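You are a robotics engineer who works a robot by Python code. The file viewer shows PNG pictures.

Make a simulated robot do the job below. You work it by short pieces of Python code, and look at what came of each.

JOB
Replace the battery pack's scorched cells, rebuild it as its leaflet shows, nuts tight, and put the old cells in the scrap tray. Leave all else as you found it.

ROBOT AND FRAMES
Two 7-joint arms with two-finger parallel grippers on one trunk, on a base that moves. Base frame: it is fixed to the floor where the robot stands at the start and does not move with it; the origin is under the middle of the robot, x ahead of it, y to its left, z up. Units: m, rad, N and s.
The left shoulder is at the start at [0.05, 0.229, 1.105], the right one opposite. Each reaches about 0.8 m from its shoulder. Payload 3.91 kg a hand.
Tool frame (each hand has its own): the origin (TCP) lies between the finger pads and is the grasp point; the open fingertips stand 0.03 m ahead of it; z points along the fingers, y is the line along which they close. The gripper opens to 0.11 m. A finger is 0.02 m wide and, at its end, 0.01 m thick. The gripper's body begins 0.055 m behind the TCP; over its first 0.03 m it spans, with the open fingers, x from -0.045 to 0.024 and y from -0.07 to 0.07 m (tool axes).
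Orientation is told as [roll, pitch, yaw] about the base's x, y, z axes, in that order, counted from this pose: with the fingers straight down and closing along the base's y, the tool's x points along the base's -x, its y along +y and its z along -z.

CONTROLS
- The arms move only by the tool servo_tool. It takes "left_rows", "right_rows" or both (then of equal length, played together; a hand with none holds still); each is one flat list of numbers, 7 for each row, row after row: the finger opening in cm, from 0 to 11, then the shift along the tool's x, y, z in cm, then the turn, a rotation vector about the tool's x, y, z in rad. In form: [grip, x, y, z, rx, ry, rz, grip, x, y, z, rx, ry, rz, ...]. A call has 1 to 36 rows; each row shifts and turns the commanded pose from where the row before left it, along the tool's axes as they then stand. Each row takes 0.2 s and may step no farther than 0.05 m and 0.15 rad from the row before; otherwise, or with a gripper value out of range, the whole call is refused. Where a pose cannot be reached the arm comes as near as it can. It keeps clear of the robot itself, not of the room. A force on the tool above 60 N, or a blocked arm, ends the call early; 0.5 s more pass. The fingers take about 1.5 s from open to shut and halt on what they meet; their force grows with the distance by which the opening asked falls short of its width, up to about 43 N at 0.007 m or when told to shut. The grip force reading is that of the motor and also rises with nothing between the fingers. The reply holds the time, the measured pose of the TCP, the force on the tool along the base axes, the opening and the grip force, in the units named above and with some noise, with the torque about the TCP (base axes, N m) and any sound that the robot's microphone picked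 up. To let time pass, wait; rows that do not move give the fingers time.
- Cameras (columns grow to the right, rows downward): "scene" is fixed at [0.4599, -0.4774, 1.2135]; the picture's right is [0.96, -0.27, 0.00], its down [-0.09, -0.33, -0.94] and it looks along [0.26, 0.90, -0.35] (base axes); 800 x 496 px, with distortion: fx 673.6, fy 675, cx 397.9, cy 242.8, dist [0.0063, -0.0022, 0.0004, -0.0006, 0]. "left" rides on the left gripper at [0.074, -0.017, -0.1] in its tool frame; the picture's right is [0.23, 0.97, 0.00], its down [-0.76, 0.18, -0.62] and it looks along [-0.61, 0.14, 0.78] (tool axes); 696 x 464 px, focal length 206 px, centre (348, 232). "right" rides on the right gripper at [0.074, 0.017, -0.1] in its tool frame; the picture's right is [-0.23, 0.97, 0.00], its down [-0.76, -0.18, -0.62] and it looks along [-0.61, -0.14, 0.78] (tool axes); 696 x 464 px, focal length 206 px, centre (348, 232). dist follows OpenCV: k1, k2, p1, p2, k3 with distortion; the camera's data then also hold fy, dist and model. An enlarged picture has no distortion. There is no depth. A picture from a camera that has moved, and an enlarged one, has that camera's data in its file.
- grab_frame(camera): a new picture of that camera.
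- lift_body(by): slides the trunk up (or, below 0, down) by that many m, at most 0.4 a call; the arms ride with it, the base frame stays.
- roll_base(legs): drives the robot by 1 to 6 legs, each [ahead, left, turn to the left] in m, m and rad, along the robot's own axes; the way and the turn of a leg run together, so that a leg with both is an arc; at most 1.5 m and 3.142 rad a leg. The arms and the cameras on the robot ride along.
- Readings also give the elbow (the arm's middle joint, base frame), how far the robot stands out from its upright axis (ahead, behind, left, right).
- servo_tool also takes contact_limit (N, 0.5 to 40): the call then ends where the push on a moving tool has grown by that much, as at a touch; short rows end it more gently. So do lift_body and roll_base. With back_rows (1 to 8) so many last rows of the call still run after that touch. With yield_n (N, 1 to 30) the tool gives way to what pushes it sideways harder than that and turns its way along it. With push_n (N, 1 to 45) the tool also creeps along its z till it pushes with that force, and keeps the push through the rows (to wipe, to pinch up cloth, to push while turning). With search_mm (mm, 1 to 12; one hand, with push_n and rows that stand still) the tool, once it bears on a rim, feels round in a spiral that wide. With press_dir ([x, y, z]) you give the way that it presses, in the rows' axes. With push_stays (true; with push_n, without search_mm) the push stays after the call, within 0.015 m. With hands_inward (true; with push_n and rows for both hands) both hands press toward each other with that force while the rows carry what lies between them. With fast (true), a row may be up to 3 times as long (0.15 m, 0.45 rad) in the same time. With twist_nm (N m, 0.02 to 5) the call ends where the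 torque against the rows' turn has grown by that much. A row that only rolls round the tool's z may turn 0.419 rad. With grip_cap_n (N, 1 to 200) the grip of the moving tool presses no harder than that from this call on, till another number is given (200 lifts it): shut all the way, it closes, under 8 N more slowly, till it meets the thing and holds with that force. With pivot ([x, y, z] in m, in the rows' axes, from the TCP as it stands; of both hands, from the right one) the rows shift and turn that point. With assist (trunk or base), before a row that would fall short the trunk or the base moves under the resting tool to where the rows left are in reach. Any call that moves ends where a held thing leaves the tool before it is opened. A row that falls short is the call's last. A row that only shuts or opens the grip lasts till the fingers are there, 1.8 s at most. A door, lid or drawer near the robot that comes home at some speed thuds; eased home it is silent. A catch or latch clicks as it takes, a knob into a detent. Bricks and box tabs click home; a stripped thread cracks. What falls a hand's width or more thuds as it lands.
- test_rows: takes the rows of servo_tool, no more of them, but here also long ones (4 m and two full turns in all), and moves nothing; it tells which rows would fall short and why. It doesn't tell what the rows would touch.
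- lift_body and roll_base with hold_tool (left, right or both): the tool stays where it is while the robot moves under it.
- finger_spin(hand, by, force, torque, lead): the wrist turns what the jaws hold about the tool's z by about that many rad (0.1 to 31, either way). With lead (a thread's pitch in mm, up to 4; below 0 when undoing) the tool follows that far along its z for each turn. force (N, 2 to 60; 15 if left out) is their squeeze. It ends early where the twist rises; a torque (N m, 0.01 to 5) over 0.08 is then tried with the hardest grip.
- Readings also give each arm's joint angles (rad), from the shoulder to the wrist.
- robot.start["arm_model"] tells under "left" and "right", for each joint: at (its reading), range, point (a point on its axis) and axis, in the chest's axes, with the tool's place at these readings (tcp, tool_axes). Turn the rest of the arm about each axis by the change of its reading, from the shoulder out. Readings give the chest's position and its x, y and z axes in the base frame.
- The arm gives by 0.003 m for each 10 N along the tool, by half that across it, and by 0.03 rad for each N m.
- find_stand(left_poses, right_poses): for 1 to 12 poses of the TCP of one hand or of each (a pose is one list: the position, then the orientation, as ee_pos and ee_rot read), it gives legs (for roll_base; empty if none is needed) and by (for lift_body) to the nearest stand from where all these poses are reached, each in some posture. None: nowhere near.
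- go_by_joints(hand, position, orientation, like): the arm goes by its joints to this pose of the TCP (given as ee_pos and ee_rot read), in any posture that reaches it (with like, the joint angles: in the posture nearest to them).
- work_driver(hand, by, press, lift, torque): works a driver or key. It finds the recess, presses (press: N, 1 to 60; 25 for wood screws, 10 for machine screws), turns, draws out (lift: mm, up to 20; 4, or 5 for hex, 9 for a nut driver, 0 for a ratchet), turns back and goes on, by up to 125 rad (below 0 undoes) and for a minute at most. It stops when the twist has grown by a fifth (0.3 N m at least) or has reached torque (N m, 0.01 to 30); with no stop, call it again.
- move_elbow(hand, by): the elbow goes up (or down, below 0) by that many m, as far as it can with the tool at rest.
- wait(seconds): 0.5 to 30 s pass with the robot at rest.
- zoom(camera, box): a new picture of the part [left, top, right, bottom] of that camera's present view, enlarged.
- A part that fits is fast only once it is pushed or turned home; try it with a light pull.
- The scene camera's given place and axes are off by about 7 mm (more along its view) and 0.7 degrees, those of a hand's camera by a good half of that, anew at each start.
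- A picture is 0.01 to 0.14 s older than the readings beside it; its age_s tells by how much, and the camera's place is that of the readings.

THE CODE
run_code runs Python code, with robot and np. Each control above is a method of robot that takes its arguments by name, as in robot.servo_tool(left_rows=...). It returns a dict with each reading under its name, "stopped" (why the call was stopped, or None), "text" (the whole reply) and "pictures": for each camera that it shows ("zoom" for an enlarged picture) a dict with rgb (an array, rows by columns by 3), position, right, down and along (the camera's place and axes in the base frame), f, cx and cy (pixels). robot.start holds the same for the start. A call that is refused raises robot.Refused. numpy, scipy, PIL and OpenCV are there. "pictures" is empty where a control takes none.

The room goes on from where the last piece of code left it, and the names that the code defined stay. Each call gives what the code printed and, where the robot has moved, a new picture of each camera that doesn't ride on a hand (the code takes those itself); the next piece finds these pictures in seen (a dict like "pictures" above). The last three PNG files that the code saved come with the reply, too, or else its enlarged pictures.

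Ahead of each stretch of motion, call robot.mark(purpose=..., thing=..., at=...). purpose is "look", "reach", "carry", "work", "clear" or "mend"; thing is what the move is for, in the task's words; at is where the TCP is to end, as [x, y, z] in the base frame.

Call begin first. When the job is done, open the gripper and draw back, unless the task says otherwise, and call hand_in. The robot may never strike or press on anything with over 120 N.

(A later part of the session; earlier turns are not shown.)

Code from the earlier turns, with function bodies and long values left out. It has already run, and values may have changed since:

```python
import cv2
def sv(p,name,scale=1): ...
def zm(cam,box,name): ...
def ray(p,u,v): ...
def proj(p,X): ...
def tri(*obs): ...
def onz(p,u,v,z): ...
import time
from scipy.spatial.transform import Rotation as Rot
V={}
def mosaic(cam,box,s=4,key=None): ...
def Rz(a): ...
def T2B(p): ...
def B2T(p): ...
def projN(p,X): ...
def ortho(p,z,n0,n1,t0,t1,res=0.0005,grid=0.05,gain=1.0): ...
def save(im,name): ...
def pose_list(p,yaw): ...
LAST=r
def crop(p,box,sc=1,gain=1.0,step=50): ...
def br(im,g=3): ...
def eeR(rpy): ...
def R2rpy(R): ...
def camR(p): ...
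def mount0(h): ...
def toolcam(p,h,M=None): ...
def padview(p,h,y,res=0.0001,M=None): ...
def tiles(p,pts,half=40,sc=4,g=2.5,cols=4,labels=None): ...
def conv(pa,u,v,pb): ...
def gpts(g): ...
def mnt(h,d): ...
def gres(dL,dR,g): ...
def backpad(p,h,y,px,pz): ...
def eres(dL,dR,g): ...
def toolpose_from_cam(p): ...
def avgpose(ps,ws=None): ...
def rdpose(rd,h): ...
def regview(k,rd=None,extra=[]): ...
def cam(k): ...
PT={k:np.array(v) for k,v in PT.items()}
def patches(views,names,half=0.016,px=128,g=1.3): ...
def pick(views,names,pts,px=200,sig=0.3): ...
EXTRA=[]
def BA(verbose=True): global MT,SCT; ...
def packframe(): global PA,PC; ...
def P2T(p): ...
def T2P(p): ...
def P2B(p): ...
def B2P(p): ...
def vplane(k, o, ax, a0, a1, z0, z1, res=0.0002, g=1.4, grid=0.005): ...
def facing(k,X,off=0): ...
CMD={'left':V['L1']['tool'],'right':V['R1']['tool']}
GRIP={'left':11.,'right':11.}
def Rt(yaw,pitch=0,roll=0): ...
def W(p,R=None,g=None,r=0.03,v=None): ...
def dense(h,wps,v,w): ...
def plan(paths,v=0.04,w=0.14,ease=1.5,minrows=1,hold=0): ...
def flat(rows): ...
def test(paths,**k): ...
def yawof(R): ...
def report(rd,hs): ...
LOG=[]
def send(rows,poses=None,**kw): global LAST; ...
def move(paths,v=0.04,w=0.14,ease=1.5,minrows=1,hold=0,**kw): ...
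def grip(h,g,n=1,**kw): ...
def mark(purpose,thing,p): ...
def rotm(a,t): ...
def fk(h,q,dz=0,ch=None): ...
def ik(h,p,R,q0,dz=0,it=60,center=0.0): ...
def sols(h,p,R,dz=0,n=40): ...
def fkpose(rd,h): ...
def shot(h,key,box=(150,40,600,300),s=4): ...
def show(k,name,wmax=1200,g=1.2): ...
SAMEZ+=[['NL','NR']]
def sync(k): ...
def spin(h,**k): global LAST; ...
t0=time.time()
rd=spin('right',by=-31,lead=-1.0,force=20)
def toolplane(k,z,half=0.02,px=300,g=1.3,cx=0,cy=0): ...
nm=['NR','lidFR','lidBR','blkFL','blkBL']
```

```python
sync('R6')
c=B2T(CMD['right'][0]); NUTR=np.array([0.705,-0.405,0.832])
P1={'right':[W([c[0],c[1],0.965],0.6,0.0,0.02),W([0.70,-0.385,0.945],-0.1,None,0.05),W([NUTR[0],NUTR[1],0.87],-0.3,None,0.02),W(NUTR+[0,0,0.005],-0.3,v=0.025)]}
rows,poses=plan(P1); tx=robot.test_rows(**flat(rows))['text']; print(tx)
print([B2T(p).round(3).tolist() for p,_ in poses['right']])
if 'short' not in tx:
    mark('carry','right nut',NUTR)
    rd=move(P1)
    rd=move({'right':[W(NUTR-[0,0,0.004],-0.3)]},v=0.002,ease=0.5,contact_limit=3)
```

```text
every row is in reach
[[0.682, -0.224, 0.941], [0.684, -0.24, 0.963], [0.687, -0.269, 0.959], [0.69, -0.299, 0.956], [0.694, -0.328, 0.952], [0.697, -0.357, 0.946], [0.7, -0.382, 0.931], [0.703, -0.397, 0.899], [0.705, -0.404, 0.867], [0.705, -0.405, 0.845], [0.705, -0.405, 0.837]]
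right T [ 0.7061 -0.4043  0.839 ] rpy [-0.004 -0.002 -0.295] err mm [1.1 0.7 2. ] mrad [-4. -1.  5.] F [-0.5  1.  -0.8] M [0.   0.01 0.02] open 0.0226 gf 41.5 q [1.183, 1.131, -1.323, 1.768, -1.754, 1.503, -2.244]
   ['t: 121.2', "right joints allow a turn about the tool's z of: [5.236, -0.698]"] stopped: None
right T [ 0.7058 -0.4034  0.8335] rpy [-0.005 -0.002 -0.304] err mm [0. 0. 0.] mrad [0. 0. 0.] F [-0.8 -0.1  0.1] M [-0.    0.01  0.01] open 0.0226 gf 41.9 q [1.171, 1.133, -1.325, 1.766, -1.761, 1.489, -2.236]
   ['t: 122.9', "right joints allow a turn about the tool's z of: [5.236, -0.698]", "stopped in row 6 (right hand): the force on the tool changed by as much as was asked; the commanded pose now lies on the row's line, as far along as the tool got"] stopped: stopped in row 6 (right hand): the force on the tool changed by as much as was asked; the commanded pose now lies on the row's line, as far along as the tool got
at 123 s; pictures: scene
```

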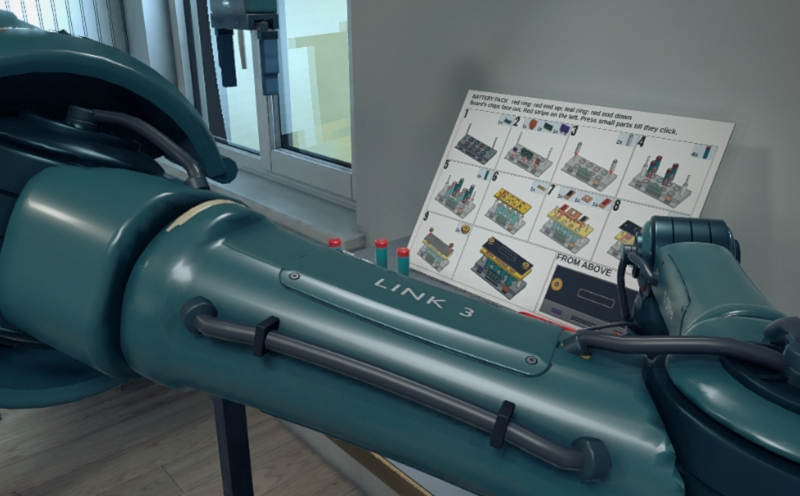

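```python
def meas(rd,h): return avgpose([rdpose(rd,h),fkpose(rd,h)])
def send(rows,poses=None,**kw):
    global LAST
    rd=robot.servo_tool(**flat(rows),**kw); LAST=rd
    for h in rows:
        GRIP[h]=float(rows[h][-1][0])
        if any(k in kw for k in ('push_n','yield_n')) or (rd['stopped'] and not poses): CMD[h]=meas(rd,h)
        elif rd['stopped']:
            m=meas(rd,h); ps=[CMD[h]]+poses[h]; best=None
            for a,b in zip(ps[:-1],ps[1:]):
                rv=Rot.from_matrix(a[1].T@b[1]).as_rotvec()
                for u in np.linspace(0,1,41):
                    q=(a[0]+u*(b[0]-a[0]),a[1]@Rot.from_rotvec(u*rv).as_matrix())
                    d=np.linalg.norm(q[0]-m[0])**2+(0.1*Rot.from_matrix(q[1].T@m[1]).magnitude())**2
                    if best is None or d<best[0]: best=(d,q)
            CMD[h]=best[1]
        elif poses: CMD[h]=poses[h][-1]
    LOG.append((rd['t'],{h:CMD[h] for h in CMD},{k:v for k,v in rd.items() if k!='pictures'}))
    report(rd,rows); return rd
m=meas(rd,'right'); print(B2T(m[0]))
NUTR=np.array([0.705,-0.405,B2T(m[0])[2]]); CMD['right']=(T2B(NUTR),Rt(-0.3))
mark('clear','right nut',[0.70,-0.39,0.97])
rd=grip('right',3.6)
rd=move({'right':[W(NUTR+[0,0,0.05],-0.3,None,0.03),W([0.70,-0.39,0.97],-0.9)]})
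NL=PT['NL']
q,e,mg,el=ik('left',T2B([NL[0],NL[1],1.0]),Rt(-0.3),[1.75,0.26,-1.76,1.67,1.73,-1.41,0.7],0,70,0.3); print(q,e,mg,el)
q0=np.array(LAST['left_joint angles'])
for u in np.linspace(0,1,9):
    x,R_,pts,_=fk('left',q0+u*(q-q0)); print(B2T(x).round(2),B2T(R_[:,2]).round(2),B2T(pts[3]).round(2))
```

```text
[ 0.7054 -0.4041  0.833 ]
right T [ 0.7061 -0.403   0.8334] rpy [-0.005 -0.002 -0.304] err mm [1.1 2.  0.4] mrad [-5. -0. -4.] F [-0.1  0.   0. ] M [ 0.   -0.01  0.01] open 0.0363 gf 0.1 q [1.171, 1.131, -1.325, 1.766, -1.761, 1.491, -2.236]
   ['t: 123.6', "right joints allow a turn about the tool's z of: [5.236, -0.698]"] stopped: None
right T [ 0.7007 -0.3899  0.9698] rpy [ 0.003 -0.001 -0.899] err mm [ 0.7  0.1 -0.2] mrad [ 1. -3.  1.] F [-0.1  0.4 -0.7] M [0.02 0.01 0.01] open 0.0363 gf 0.0 q [1.391, 1.117, -1.168, 1.827, -1.588, 1.82, -1.569]
   ['t: 125.4', "right joints allow a turn about the tool's z of: [4.538, -1.396]"] stopped: None
[ 1.9759  0.2446 -1.7892  1.6316  1.9585 -1.4416  1.037 ] 8.651840877483343e-06 0.5655155541096184 [0.6063 0.2261 1.2211]
[0.72 0.26 1.11] [ 0.  0. -1.] [0.45 0.38 1.3 ]
[0.69 0.37 1.11] [ 0.1  -0.14 -0.98] [0.37 0.44 1.26]
[0.67 0.41 1.06] [ 0.17 -0.34 -0.92] [0.34 0.47 1.19]
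[0.68 0.38 1.  ] [ 0.17 -0.55 -0.82] [0.35 0.48 1.11]
[0.71 0.29 0.96] [ 0.07 -0.69 -0.72] [0.4  0.47 1.05]
[0.74 0.18 0.97] [-0.08 -0.72 -0.69] [0.48 0.43 1.03]
[0.73 0.06 0.99] [-0.21 -0.6  -0.77] [0.56 0.37 1.06]
[ 0.71 -0.02  1.  ] [-0.2  -0.35 -0.92] [0.6  0.3  1.13]
[ 0.69 -0.06  1.  ] [ 0. -0. -1.] [0.61 0.23 1.22]
at 125 s; pictures: scene
```

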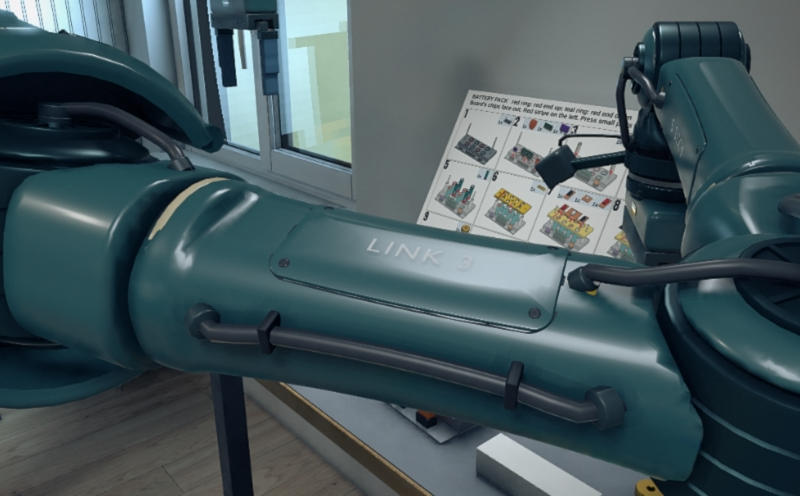

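```python
def gbj(h,p,R,like):
    global LAST
    rd=robot.go_by_joints(hand=h,position=[float(x) for x in T2B(p)],orientation=[float(x) for x in R2rpy(R)],like=[float(x) for x in like]); LAST=rd
    CMD[h]=(T2B(p),R); report(rd,[h]); return rd
mark('reach','left nut',[NL[0],NL[1],1.01])
rd=gbj('left',[NL[0],NL[1],1.01],Rt(-0.3),q)
shot('left','L2',(150,40,560,280),5)
show('L2','a.png')
nm=['PL','NL','lidBL','lidFR','lidBR','mFR']
save(patches(['L2'],nm,0.012,200),'b.png')
```

```text
left T [ 0.6946 -0.0609  1.0095] rpy [-0.004 -0.002 -0.297] err mm [ 1.1 -1.  -0.5] mrad [-4. -1.  3.] F [-1.   0.9 -0.4] M [-0.02  0.02  0.  ] open 0.1101 gf 0.0 q [1.946, 0.251, -1.723, 1.621, 1.93, -1.497, 1.051]
   ['t: 130.8'] stopped: None
L2 tool [ 0.6933 -0.0604  1.01  ] vs cmd mm [-0.2 -0.4  0. ] mrad [-4.  -0.9  3.1]
at 131 s; pictures: scene, a.png, b.png
```

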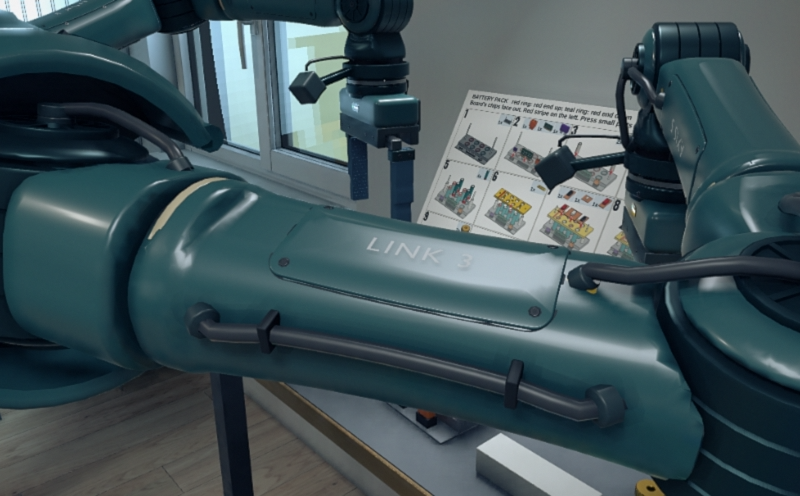

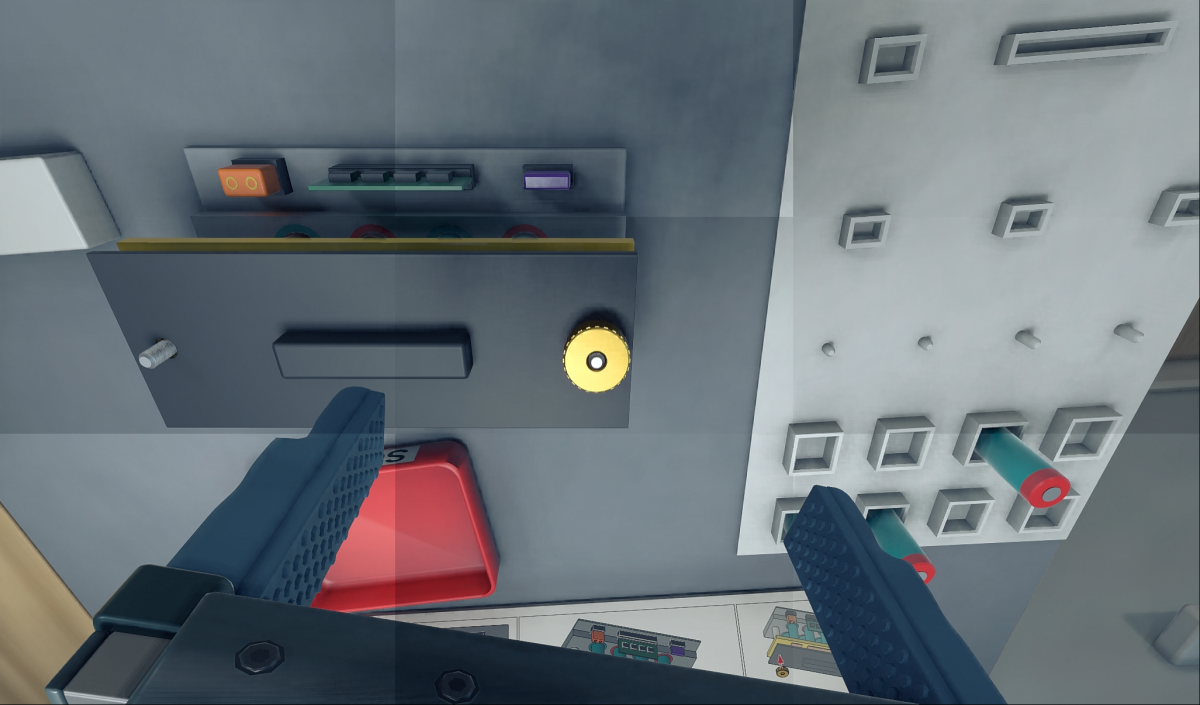

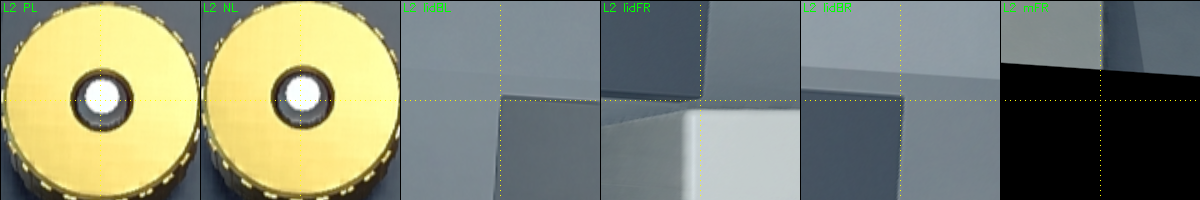

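```python
pick(['L2'],nm,[(102,95),(302,98),(502,95),(701,96),(903,96)],sig=0.2)
PT['p1']=np.array([0.731,0.059,0.808]); PT['p2']=np.array([0.731,0.108,0.808])
nm=['PR','cC','mBR','blkBL','p1','p2']
save(patches(['L2','L0','L1','R1','S1'],nm,0.012,200),'b.png')
```

```text
at 131 s; pictures: b.png
```

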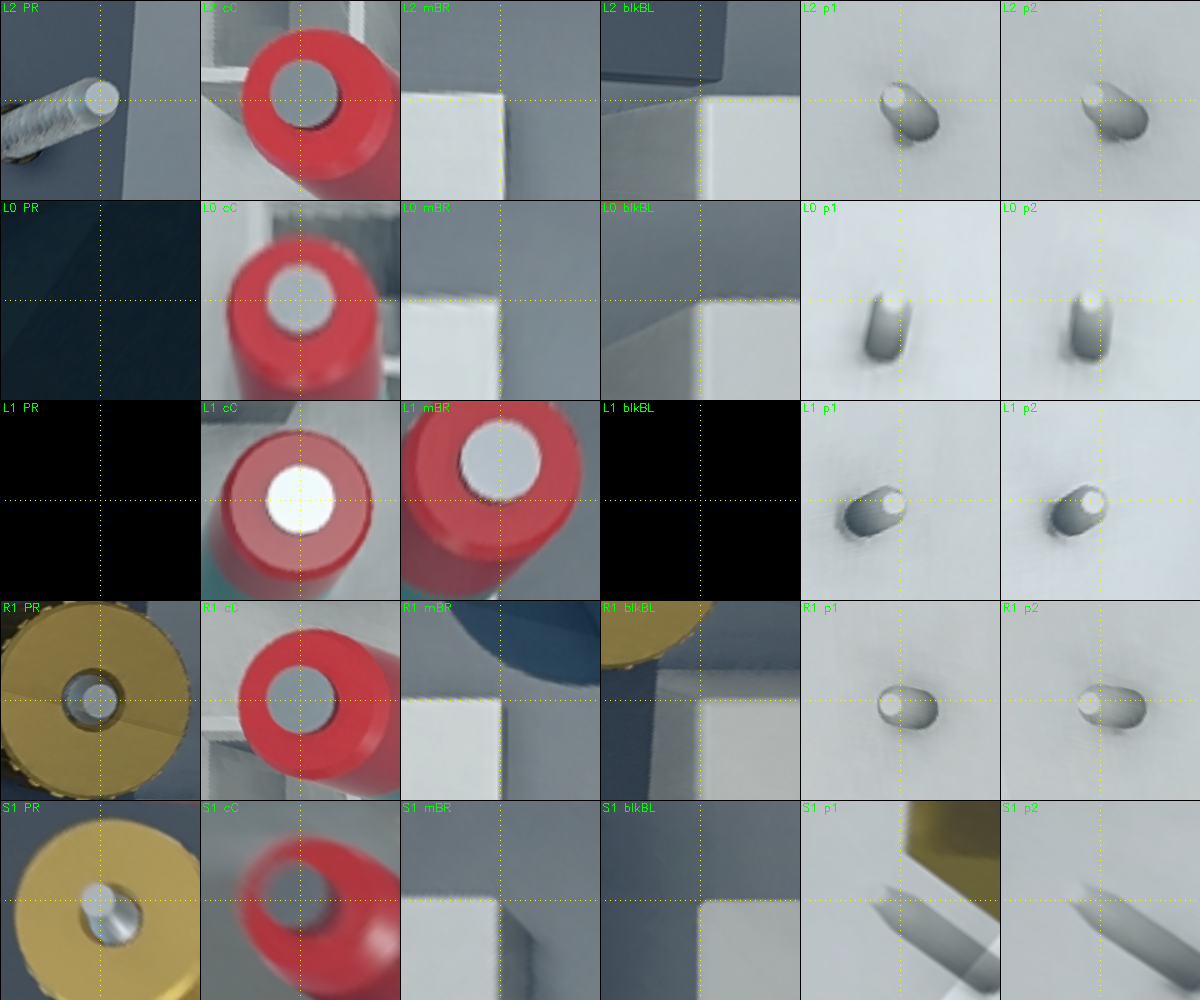

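```python
pick(['L2','L0','L1','R1','S1'],nm,[(102,97),(304,93),(504,94),(702,96),(894,96),(1093,95),(892,299),(1091,299),(894,503),(1093,502),(891,705),(1089,705)],sig=0.2)
SAMEZ.append(['p1','p2'])
# the touch of the nut on the table, and the fingertips at 0.030
EXTRA.append(lambda:(PT['NR'][2]-PT['lidBR'][2]-0.0131)/0.002)
BA(1); packframe(); sync('L2')
NL=PT['NL']; tg=[NL[0],NL[1],NL[2]+0.0205]
mark('reach','left nut',tg)
rd=move({'left':[W([NL[0],NL[1],0.95],0.0,3.4,0.01),W(tg,0.0,v=0.015)]},v=0.018)
shot('left','L3',(250,120,450,260),6)
save(np.hstack([toolplane('L3',0.0205,0.02,400)]),'b.png')
```

```text
cost 23.9 n 194
dL [ 2.6364 -6.3126 -5.8093 -1.1386 -3.7303  1.8865] sd [0.5896 0.2241 1.7863 0.6567 1.3804 0.7923]
dR [-2.1025  5.3042  2.4976  6.085   2.3806  3.8665] sd [0.5582 0.2042 1.7672 0.6034 1.4401 0.7806]
g [ 23.3599 -62.8951  25.0137  45.5761   9.6421  30.4418   0.3583]
dS [ 13.342   12.5009  -6.2799   3.1659   6.6941 -12.5374]
NL [ 0.6936 -0.06    0.8987] [0.7 0.4 1.9]
NR [ 0.6824 -0.2239  0.8987] [0.6 0.5 1.9]
PL [ 0.6936 -0.0601  0.9   ] [0.6 0.4 1.9]
PR [ 0.6824 -0.224   0.8999] [0.6 0.5 1.9]
blkBL [ 0.6563 -0.2809  0.8233] [0.6 0.6 1.9]
blkFL [ 0.623  -0.2807  0.8233] [0.6 0.6 1.9]
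cA [0.8359 0.0597 0.8655] [0.9 0.4 1.9]
cB [0.8362 0.1088 0.8655] [0.9 0.4 1.9]
cC [0.7861 0.158  0.8655] [0.8 0.5 1.9]
lidBL [ 0.7273 -0.0485  0.8855] [0.7 0.4 1.9]
lidBR [ 0.7143 -0.2401  0.8854] [0.7 0.5 1.9]
lidFR [ 0.6486 -0.2356  0.8856] [0.6 0.5 1.9]
mBR [0.8666 0.0264 0.8004] [1.  0.4 2. ]
mFL [0.5928 0.2393 0.8003] [0.7 0.6 2. ]
mFR [0.5924 0.0271 0.8003] [0.6 0.4 2. ]
p1 [0.7308 0.0599 0.8085] [0.7 0.4 2. ]
p2 [0.7308 0.109  0.8086] [0.7 0.4 2. ]
left T [ 0.6944 -0.061   0.9182] rpy [ 0.    -0.002 -0.005] err mm [ 0.8 -1.  -1. ] mrad [-0. -2. -5.] F [ 0.6 -0.3 -0.4] M [0.03 0.01 0.  ] open 0.0343 gf 0.1 q [1.833, 0.23, -1.864, 1.665, 1.81, -1.325, 1.381]
   ['t: 132.6', "left joints allow a turn about the tool's z of: [4.363, -2.094]"] stopped: None
L3 tool [ 0.6934 -0.0605  0.9185] vs cmd mm [-0.3 -0.5 -0.6] mrad [ 1.  -0.  -5.3]
at 133 s; pictures: scene, b.png
```

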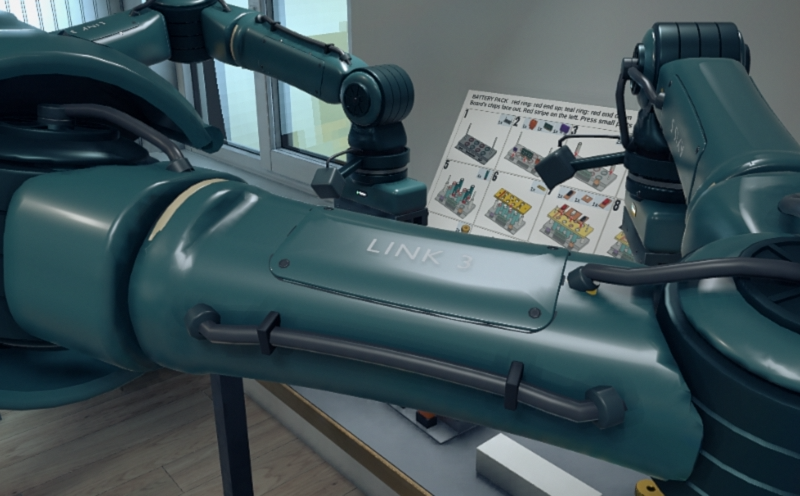

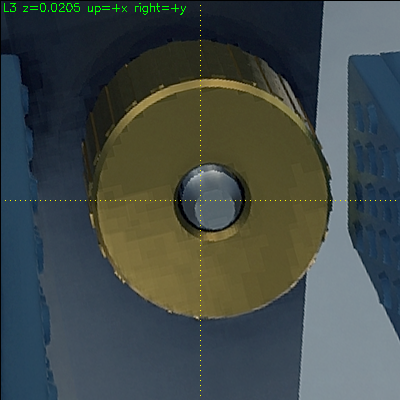

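```python
def nudge(h,d,g=None,n=1,rv=(0,0,0),**kw):
    p,R_=CMD[h]; return move({h:[dict(p=p+R_@np.array(d,float),R=R_@Rot.from_rotvec(rv).as_matrix(),g=g,r=0,v=None)]},ease=0.01,minrows=n,**kw)
mark('work','left nut',tg)
rd=nudge('left',[0,0.001,0],g=2.9)
rd=spin('left',by=-31,lead=-1.0,force=20)
if not rd['stopped']:
    rd=spin('left',by=-31,lead=-1.0,force=20)
shot('left','L4',(250,120,450,260),6)
show('L4','a.png',800)
save(np.hstack([toolplane('L4',0.0205,0.02,400)]),'b.png')
```

```text
left T [ 0.6932 -0.0584  0.9186] rpy [ 0.    -0.002 -0.005] err mm [-0.4  0.6 -0.6] mrad [-0. -2. -5.] F [-0.8  0.2 -0.1] M [ 0.03 -0.01 -0.01] open 0.0293 gf 0.0 q [1.833, 0.236, -1.864, 1.67, 1.808, -1.323, 1.381]
   ['t: 133.2', "left joints allow a turn about the tool's z of: [4.363, -2.094]"] stopped: None
left T [ 0.6931 -0.0596  0.9226] rpy [0.01  0.004 1.581] err mm [-0.2 -0.4  0.8] mrad [-0. -0.  1.] F [ 0.6 -0.4  0. ] M [-0.01  0.02  0.01] open 0.0363 gf 0.0 q [1.162, 0.161, -1.059, 1.663, 1.18, -2.012, 2.908]
   ['t: 203.1', 'fingers rolled: -17.453', 'strokes: 7'] stopped: None
left T [ 0.693  -0.0589  0.9273] rpy [0.005 0.012 1.228] err mm [-0.6  0.3  0. ] mrad [-1.  1.  0.] F [-0.6  0.9  0.2] M [-0.03  0.01 -0.03] open 0.0222 gf 21.4 q [1.232, 0.19, -1.122, 1.669, 1.26, -1.957, 2.588]
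   ['t: 243.2', 'fingers rolled: -9.076', 'strokes: 4', 'stopped: it has come off its thread and is still held'] stopped: it has come off its thread and is still held
L4 tool [ 0.6929 -0.0588  0.9273] vs cmd mm [-0.6  0.4  0. ] mrad [ 0.3 -0.6 -0.1]
at 243 s; pictures: scene, a.png, b.png
```

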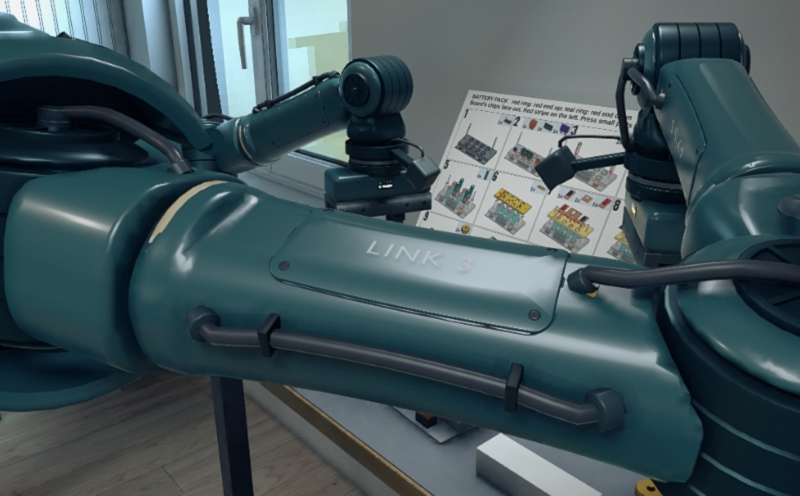

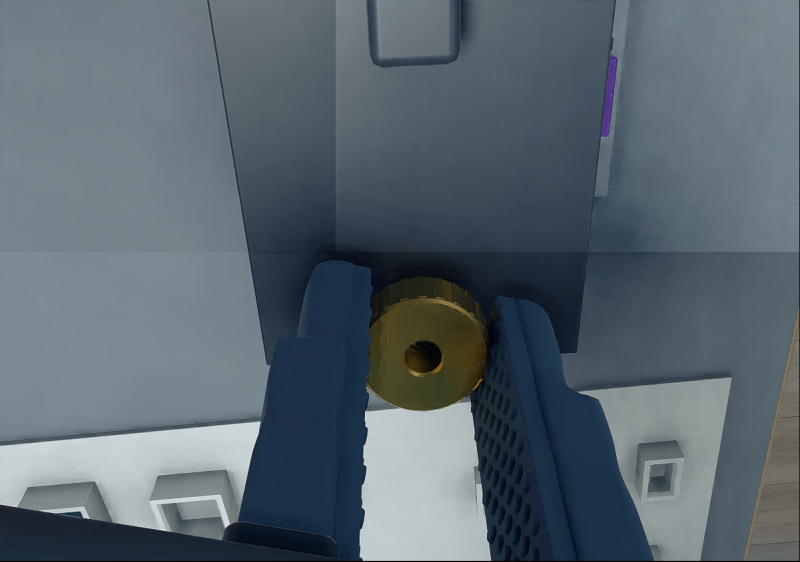

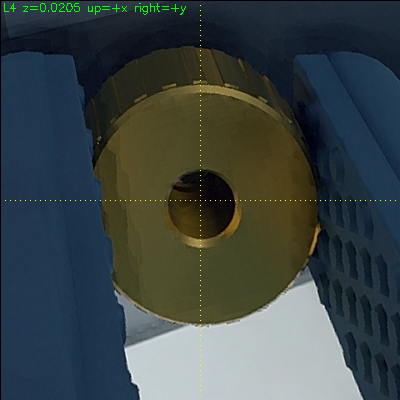

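```python
GRIP['left']=0.0; sync('L4')
c=B2T(CMD['left'][0]); y0=yawof(CMD['left'][1]); p1=PT['p1']
NUTL=np.array([p1[0]+0.0003,p1[1],0.8003+0.0328])
P1={'left':[W([c[0],c[1],0.96],y0,0.0,0.018),W([p1[0],p1[1]-0.005,0.945],0.25,None,0.05),W([NUTL[0],NUTL[1],0.88],0.0,None,0.01),W(NUTL+[0,0,0.012],0.0,v=0.025)]}
rows,poses=plan(P1); tx=robot.test_rows(**flat(rows))['text']; print(tx)
print([B2T(p).round(3).tolist() for p,_ in poses['left']])
if 'short' not in tx:
    mark('carry','left nut',NUTL)
    rd=move(P1)
    shot('left','L5',(230,60,470,260),5)
    save(patches(['L5'],['p2','mFR','cA','cB'],0.012,200),'b.png'); show('L5','a.png',900)
```

```text
every row is in reach
[[0.693, -0.059, 0.94], [0.696, -0.048, 0.958], [0.701, -0.033, 0.957], [0.706, -0.018, 0.955], [0.711, -0.003, 0.953], [0.716, 0.012, 0.951], [0.721, 0.026, 0.947], [0.726, 0.04, 0.941], [0.729, 0.051, 0.93], [0.731, 0.058, 0.906], [0.731, 0.06, 0.874], [0.731, 0.06, 0.853], [0.731, 0.06, 0.845]]
left T [0.7311 0.0602 0.8447] rpy [-0.002 -0.001  0.   ] err mm [ 0.   0.4 -0.4] mrad [-2. -1.  0.] F [-0.2 -0.5 -0.1] M [ 0.03 -0.    0.03] open 0.0224 gf 41.5 q [1.346, 0.583, -1.485, 1.716, 1.381, -1.559, 1.143]
   ['t: 246.0', "left joints allow a turn about the tool's z of: [4.014, -1.92]"] stopped: None
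L5 tool [0.731  0.0599 0.8456] vs cmd mm [-0.1  0.1  0.5] mrad [-1.  -0.4 -1.1]
at 246 s; pictures: scene, b.png, a.png
```

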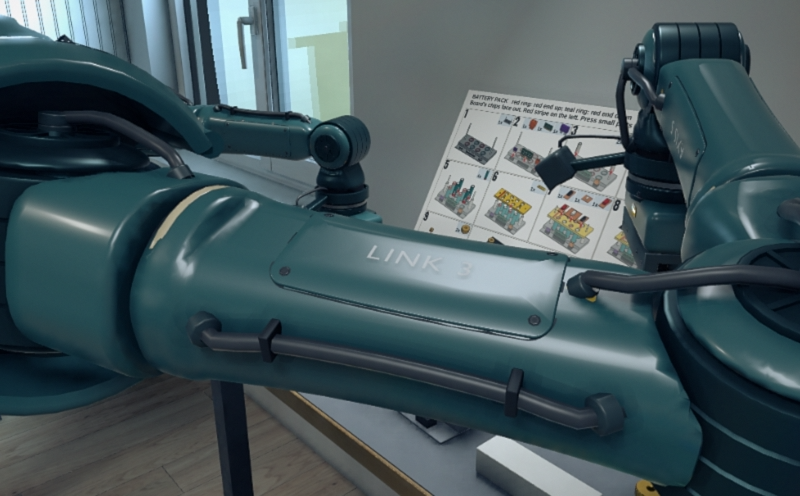

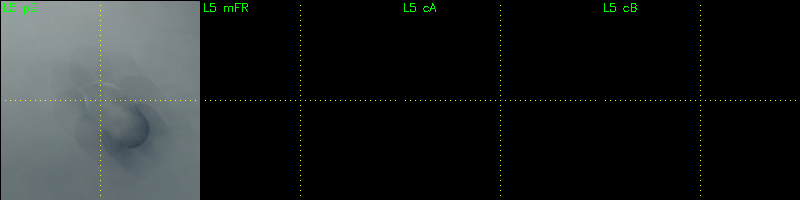

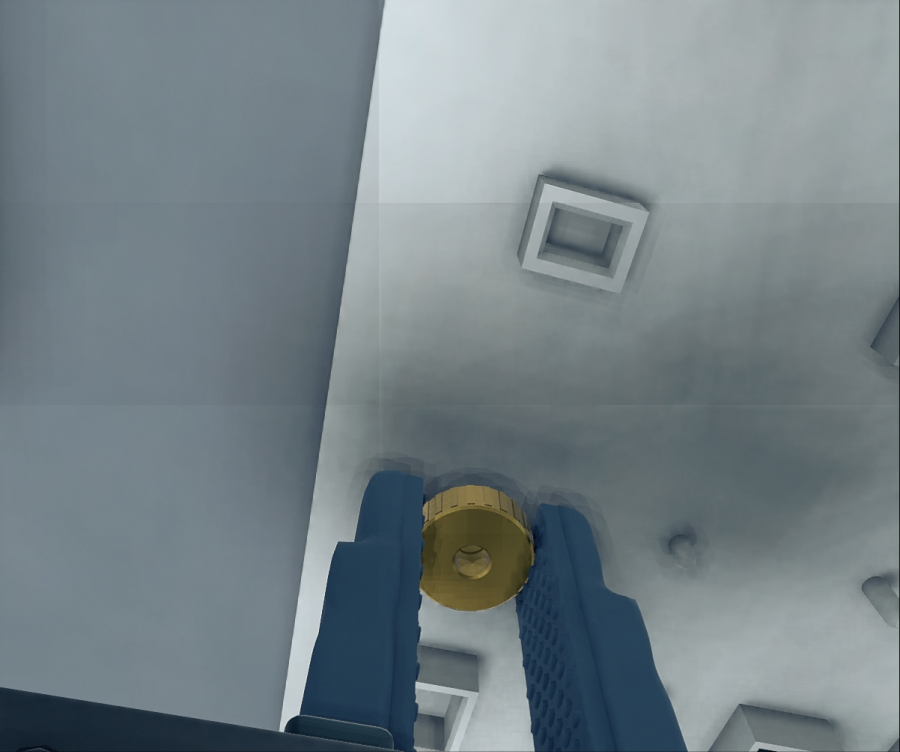

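```python
rd=move({'left':[W(NUTL-[0,0,0.003],0.0)]},v=0.003,ease=0.5,contact_limit=4)
print(B2T(CMD['left'][0]))
```

```text
left T [0.731  0.0602 0.8346] rpy [-0.001 -0.001  0.002] err mm [-0.1  0.3 -0.3] mrad [-1. -1.  2.] F [-0.8 -0.5  1.1] M [ 0.    0.   -0.02] open 0.0224 gf 41.7 q [1.326, 0.581, -1.492, 1.707, 1.361, -1.543, 1.141]
   ['t: 247.9', "left joints allow a turn about the tool's z of: [4.014, -1.92]", "stopped in row 6 (left hand): the force on the tool changed by as much as was asked; the commanded pose now lies on the row's line, as far along as the tool got"] stopped: stopped in row 6 (left hand): the force on the tool changed by as much as was asked; the commanded pose now lies on the row's line, as far along as the tool got
[0.7311 0.0599 0.8349]
at 248 s; pictures: scene
```

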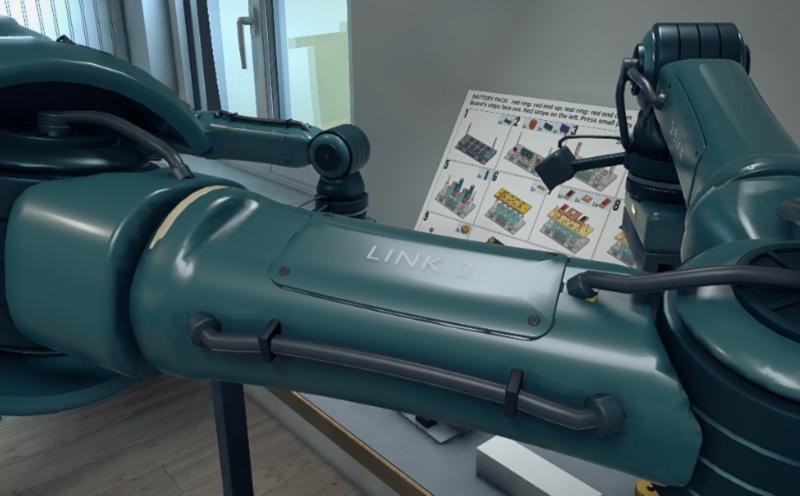

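```python
NUTL=B2T(CMD['left'][0])
nm=['hFL','hBR']
PT['hFL']=P2T([-0.007,0.035,0.8975]); PT['hBR']=P2T([0.007,-0.035,0.8975])
save(patches(['S1b','R1','R2','L2'],nm,0.012,150),'b.png')
YL=-np.pi/2+PA
LID=P2T([0,0,0.918])
P1={'left':[W(NUTL+[0,0,0.07],0.0,3.6,0.04),W([0.70,0.11,1.0],-1.2)],
    'right':[W([0.69,-0.19,0.985],YL+0.1,3.0,0.04),W(LID+[0,0,0.04],YL,None,0.01),W(LID+[0,0,0.025],YL,v=0.02)]}
mark('clear','left nut',[0.70,0.11,1.0])
rd=grip('left',3.6)
rows,poses=plan(P1); tx=robot.test_rows(**flat(rows))['text']; print(tx)
print([round(float(np.linalg.norm((a[0]-b[0])[:2])),2) for a,b in zip(poses['left'],poses['right'])])
if 'short' not in tx:
    mark('reach','lid',LID)
    rd=move(P1)
    shot('right','R7',(100,0,600,300),4); show('R7','a.png')
    save(ortho(cam('R7'),0.8975,0.64,0.74,-0.25,-0.04,0.0002,grid=0.01,gain=1.4),'c.png')
```

```text
left T [0.7324 0.0592 0.834 ] rpy [-0.001 -0.001  0.002] err mm [ 1.3 -0.7 -0.9] mrad [-1. -1.  2.] F [-0.4 -0.1 -0.4] M [ 0.03 -0.03  0.  ] open 0.0362 gf 0.0 q [1.328, 0.578, -1.492, 1.703, 1.361, -1.543, 1.14]
   ['t: 248.8', "left joints allow a turn about the tool's z of: [4.014, -1.92]"] stopped: None
every row is in reach
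[0.44, 0.42, 0.4, 0.38, 0.35, 0.33, 0.31, 0.29, 0.27, 0.25, 0.25, 0.25]
left T [0.6988 0.1098 0.9998] rpy [ 0.    -0.003 -1.2  ] err mm [-1.2 -0.2 -0.2] mrad [-3. -1.  0.] F [0.7 0.3 0. ] M [-0.   -0.01  0.01] open 0.0362 gf 0.1 q [1.627, 0.756, -1.358, 1.876, 1.688, -1.792, -0.044]
right T [ 0.6875 -0.1415  0.9418] rpy [ 0.003 -0.002 -1.635] err mm [-0.5  0.5 -1.2] mrad [-2. -3.  4.] F [ 0.   0.3 -0.1] M [-0.01  0.08  0.01] open 0.0305 gf 0.2 q [1.513, 0.513, -1.408, 1.847, -1.587, 1.717, -0.197]
   ['t: 251.6', "left joints allow a turn about the tool's z of: [2.967, -2.967]", "right joints allow a turn about the tool's z of: [3.142, -2.793]"] stopped: None
R7 tool [ 0.6874 -0.1418  0.9418] vs cmd mm [-0.6  0.3 -1.2] mrad [-3.1 -2.7  4.4]
at 252 s; pictures: scene, b.png, a.png, c.png
```

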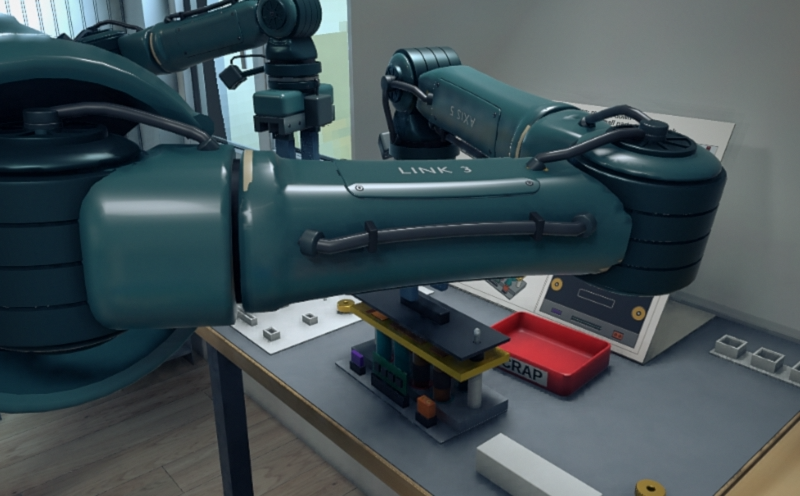

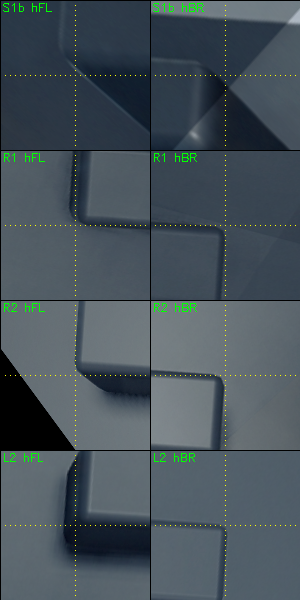

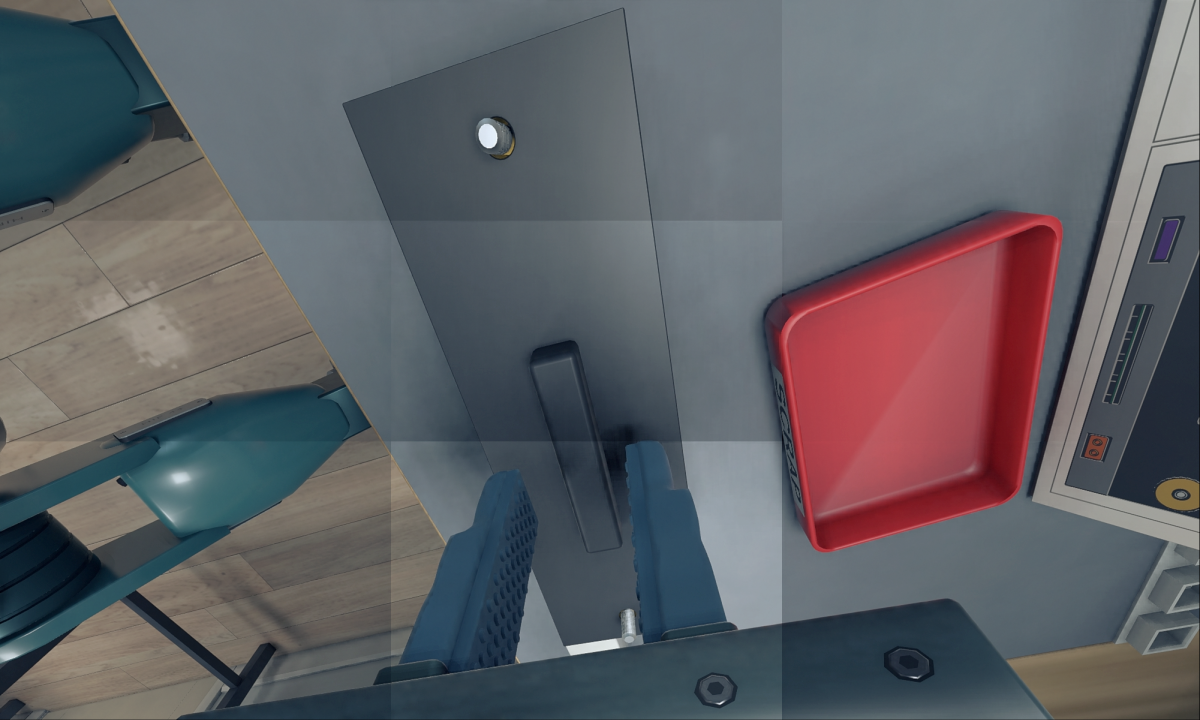

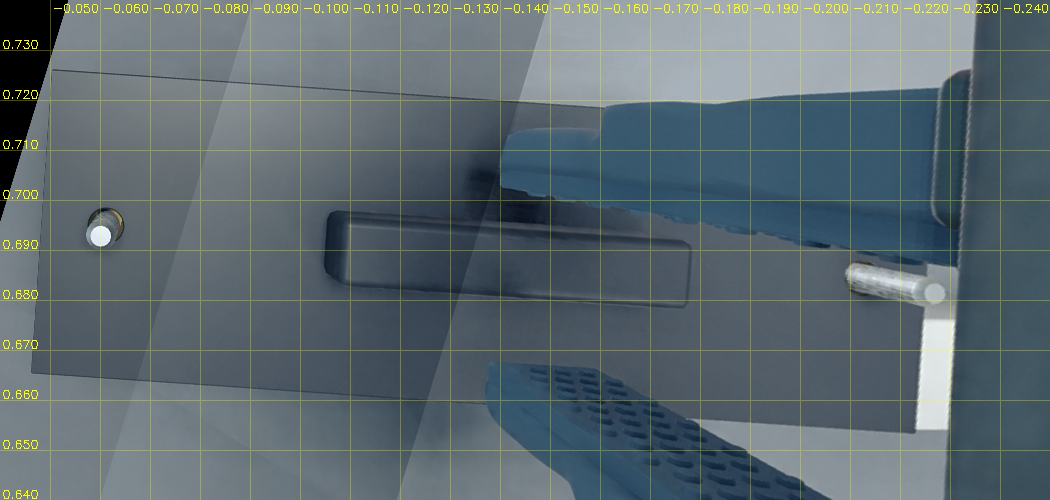

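```python
sync('R7')
rd=move({'right':[W(LID,YL)]},v=0.012)
rd=grip('right',0.0)
shot('right','R8',(200,0,500,300),5)
nm=['PL','PR','lidBL','lidFR']
save(patches(['R7','R8'],nm,0.012,200),'b.png')
```

```text
right T [ 0.6897 -0.1416  0.9176] rpy [-0.003 -0.002 -1.642] err mm [ 1.7  0.5 -0.4] mrad [-2.  3. -3.] F [ 0.6 -0.5  0.8] M [-0.01 -0.04  0.  ] open 0.0307 gf 0.1 q [1.47, 0.52, -1.433, 1.845, -1.627, 1.679, -0.201]
   ['t: 252.7', "right joints allow a turn about the tool's z of: [3.142, -2.793]"] stopped: None
right T [ 0.6896 -0.1415  0.9177] rpy [-0.002  0.001 -1.642] err mm [ 1.6  0.5 -0.3] mrad [ 1.  2. -3.] F [ 0.6 -0.4  0. ] M [-0.01  0.    0.02] open 0.0132 gf 43.0 q [1.471, 0.52, -1.433, 1.847, -1.627, 1.679, -0.199]
   ['t: 253.5', "right joints allow a turn about the tool's z of: [3.142, -2.793]"] stopped: None
R8 tool [ 0.6885 -0.1418  0.9179] vs cmd mm [ 0.5  0.2 -0.1] mrad [ 0.8  2.5 -3.3]
at 254 s; pictures: scene, b.png
```

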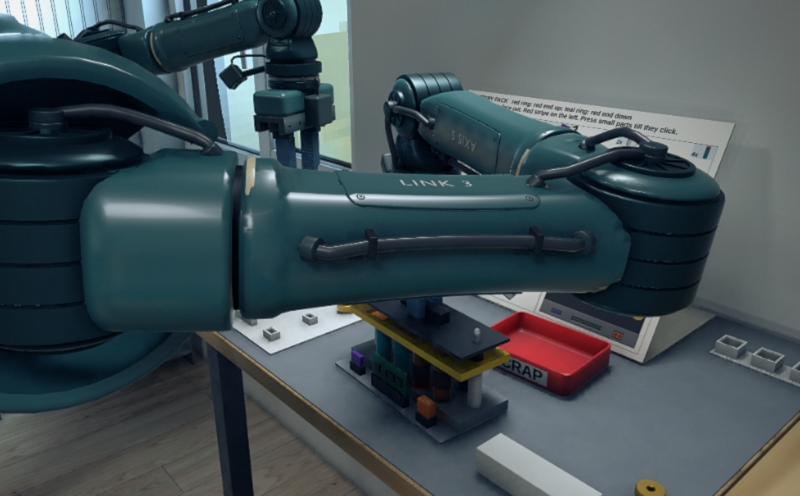

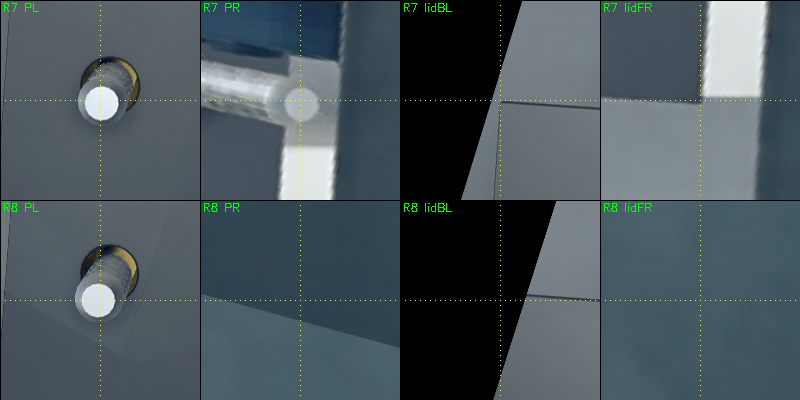

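```python
pick(['R7','R8'],nm,[(101,103),(302,104),(500,102),(702,103),(98,300)],sig=0.2)
def sync(k,gain=0.35):
    h=V[k]['cam']; CMD[h]=avgpose([CMD[h],V[k]['tool']],[1-gain,gain])
LIDGRASP=V['R8']['tool']
sync('R8',0.5)
c=B2T(CMD['right'][0]); Rc=CMD['right'][1]
BLK=np.array([0.6396,-0.348,0.8597])
mark('carry','lid',BLK)
rd=move({'right':[W(c+[0,0,0.04],Rc)]},v=0.005,ease=0.5,contact_limit=12)
if not rd['stopped']:
    P1={'right':[W(c+[0,0,0.062],Rc,None,0.015),W([BLK[0],BLK[1],0.975],-np.pi/2,None,0.025),W(BLK+[0,0,0.006],-np.pi/2,v=0.03)]}
    rows,poses=plan(P1); print(robot.test_rows(**flat(rows))['text']); print([B2T(p).round(3).tolist() for p,_ in poses['right']])
    sv(robot.zoom(camera='scene',box=[320,265,530,445])['pictures']['zoom'],'a.png')
    shot('left','L6',(200,150,500,300),5); show('L6','b.png')
```

```text
right T [ 0.6904 -0.1417  0.958 ] rpy [-0.004 -0.002 -1.643] err mm [2.2 0.3 0. ] mrad [-2.  3. -2.] F [-0.  -0.3 -1. ] M [ 0.02 -0.01 -0.02] open 0.0132 gf 43.3 q [1.536, 0.513, -1.382, 1.836, -1.55, 1.745, -0.194]
   ['t: 255.7', "right joints allow a turn about the tool's z of: [3.142, -2.793]"] stopped: None
every row is in reach
[[0.688, -0.142, 0.971], [0.681, -0.172, 0.979], [0.672, -0.209, 0.978], [0.664, -0.246, 0.977], [0.655, -0.284, 0.977], [0.646, -0.321, 0.976], [0.64, -0.347, 0.959], [0.64, -0.348, 0.93], [0.64, -0.348, 0.902], [0.64, -0.348, 0.875], [0.64, -0.348, 0.866]]
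L6 tool [0.6998 0.1093 0.9993] vs cmd mm [-0.2 -0.7 -0.7] mrad [-2.6 -0.9  1.5]
at 256 s; pictures: scene, a.png, b.png
```

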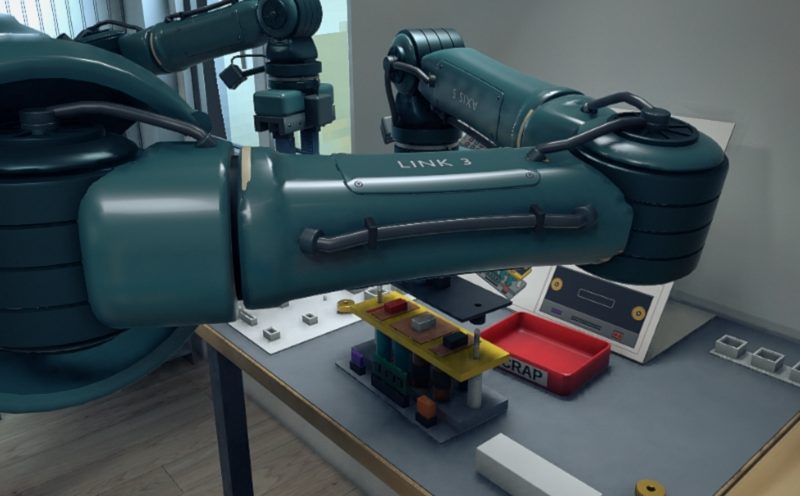

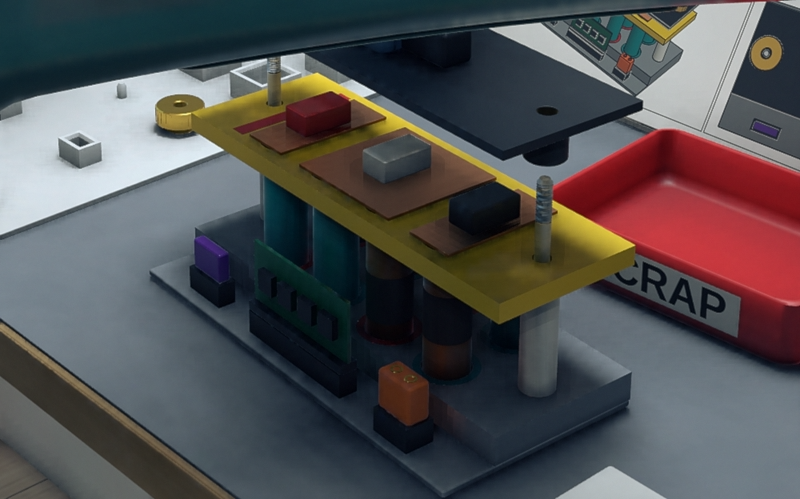

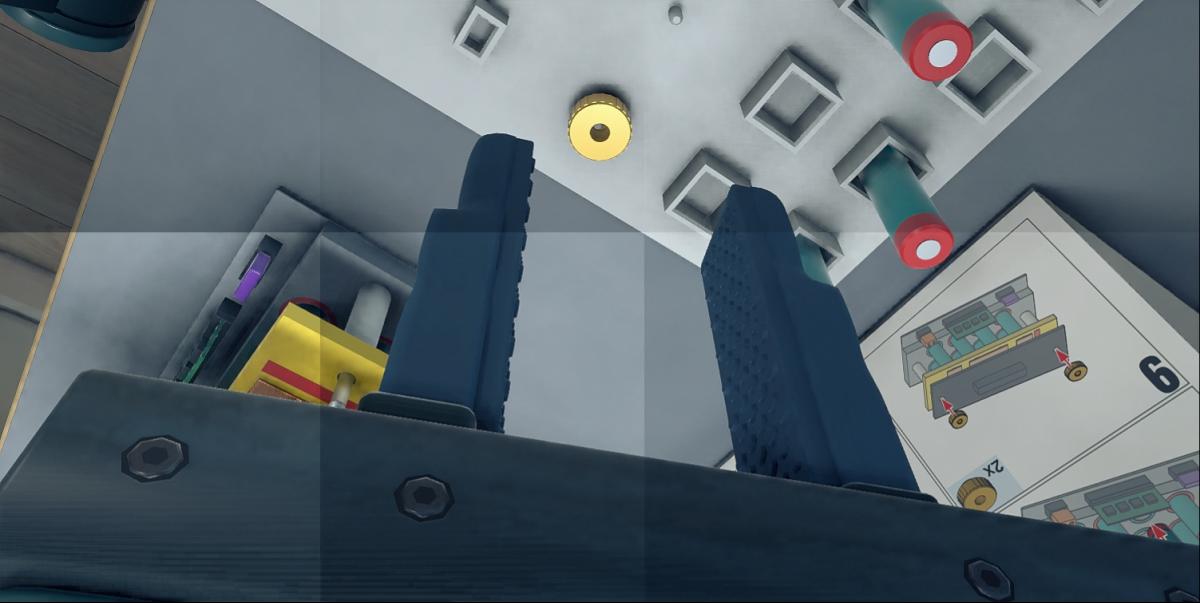

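```python
rd=move(P1)
rd=move({'right':[W(BLK-[0,0,0.004],-np.pi/2)]},v=0.002,ease=0.5,contact_limit=3)
print(B2T(CMD['right'][0]))
shot('right','R9',(150,0,560,300),4); show('R9','a.png',1000)
```

```text
right T [ 0.6401 -0.3485  0.8654] rpy [ 0.003  0.006 -1.572] err mm [ 0.5 -0.5 -0.3] mrad [ 6. -3. -1.] F [ 0.  -0.1 -0.5] M [ 0.03  0.03 -0.05] open 0.0132 gf 42.7 q [1.285, 1.213, -1.401, 2.114, -1.705, 1.531, -0.695]
   ['t: 258.3', "right joints allow a turn about the tool's z of: [3.665, -2.269]"] stopped: None
right T [ 0.6411 -0.3491  0.8606] rpy [ 0.003  0.006 -1.572] err mm [ 1.5 -1.1  0.3] mrad [ 6. -3. -1.] F [ 0.7 -0.1  1. ] M [-0.03  0.01 -0.01] open 0.0132 gf 42.9 q [1.274, 1.206, -1.407, 2.108, -1.719, 1.522, -0.693]
   ['t: 259.9', "right joints allow a turn about the tool's z of: [3.665, -2.269]", "stopped in row 5 (right hand): the force on the tool changed by as much as was asked; the commanded pose now lies on the row's line, as far along as the tool got"] stopped: stopped in row 5 (right hand): the force on the tool changed by as much as was asked; the commanded pose now lies on the row's line, as far along as the tool got
[ 0.6396 -0.348   0.8603]
R9 tool [ 0.6405 -0.3489  0.8603] vs cmd mm [ 0.9 -0.9  0.1] mrad [ 5.  -2.6 -0.3]
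at 260 s; pictures: scene, a.png
```

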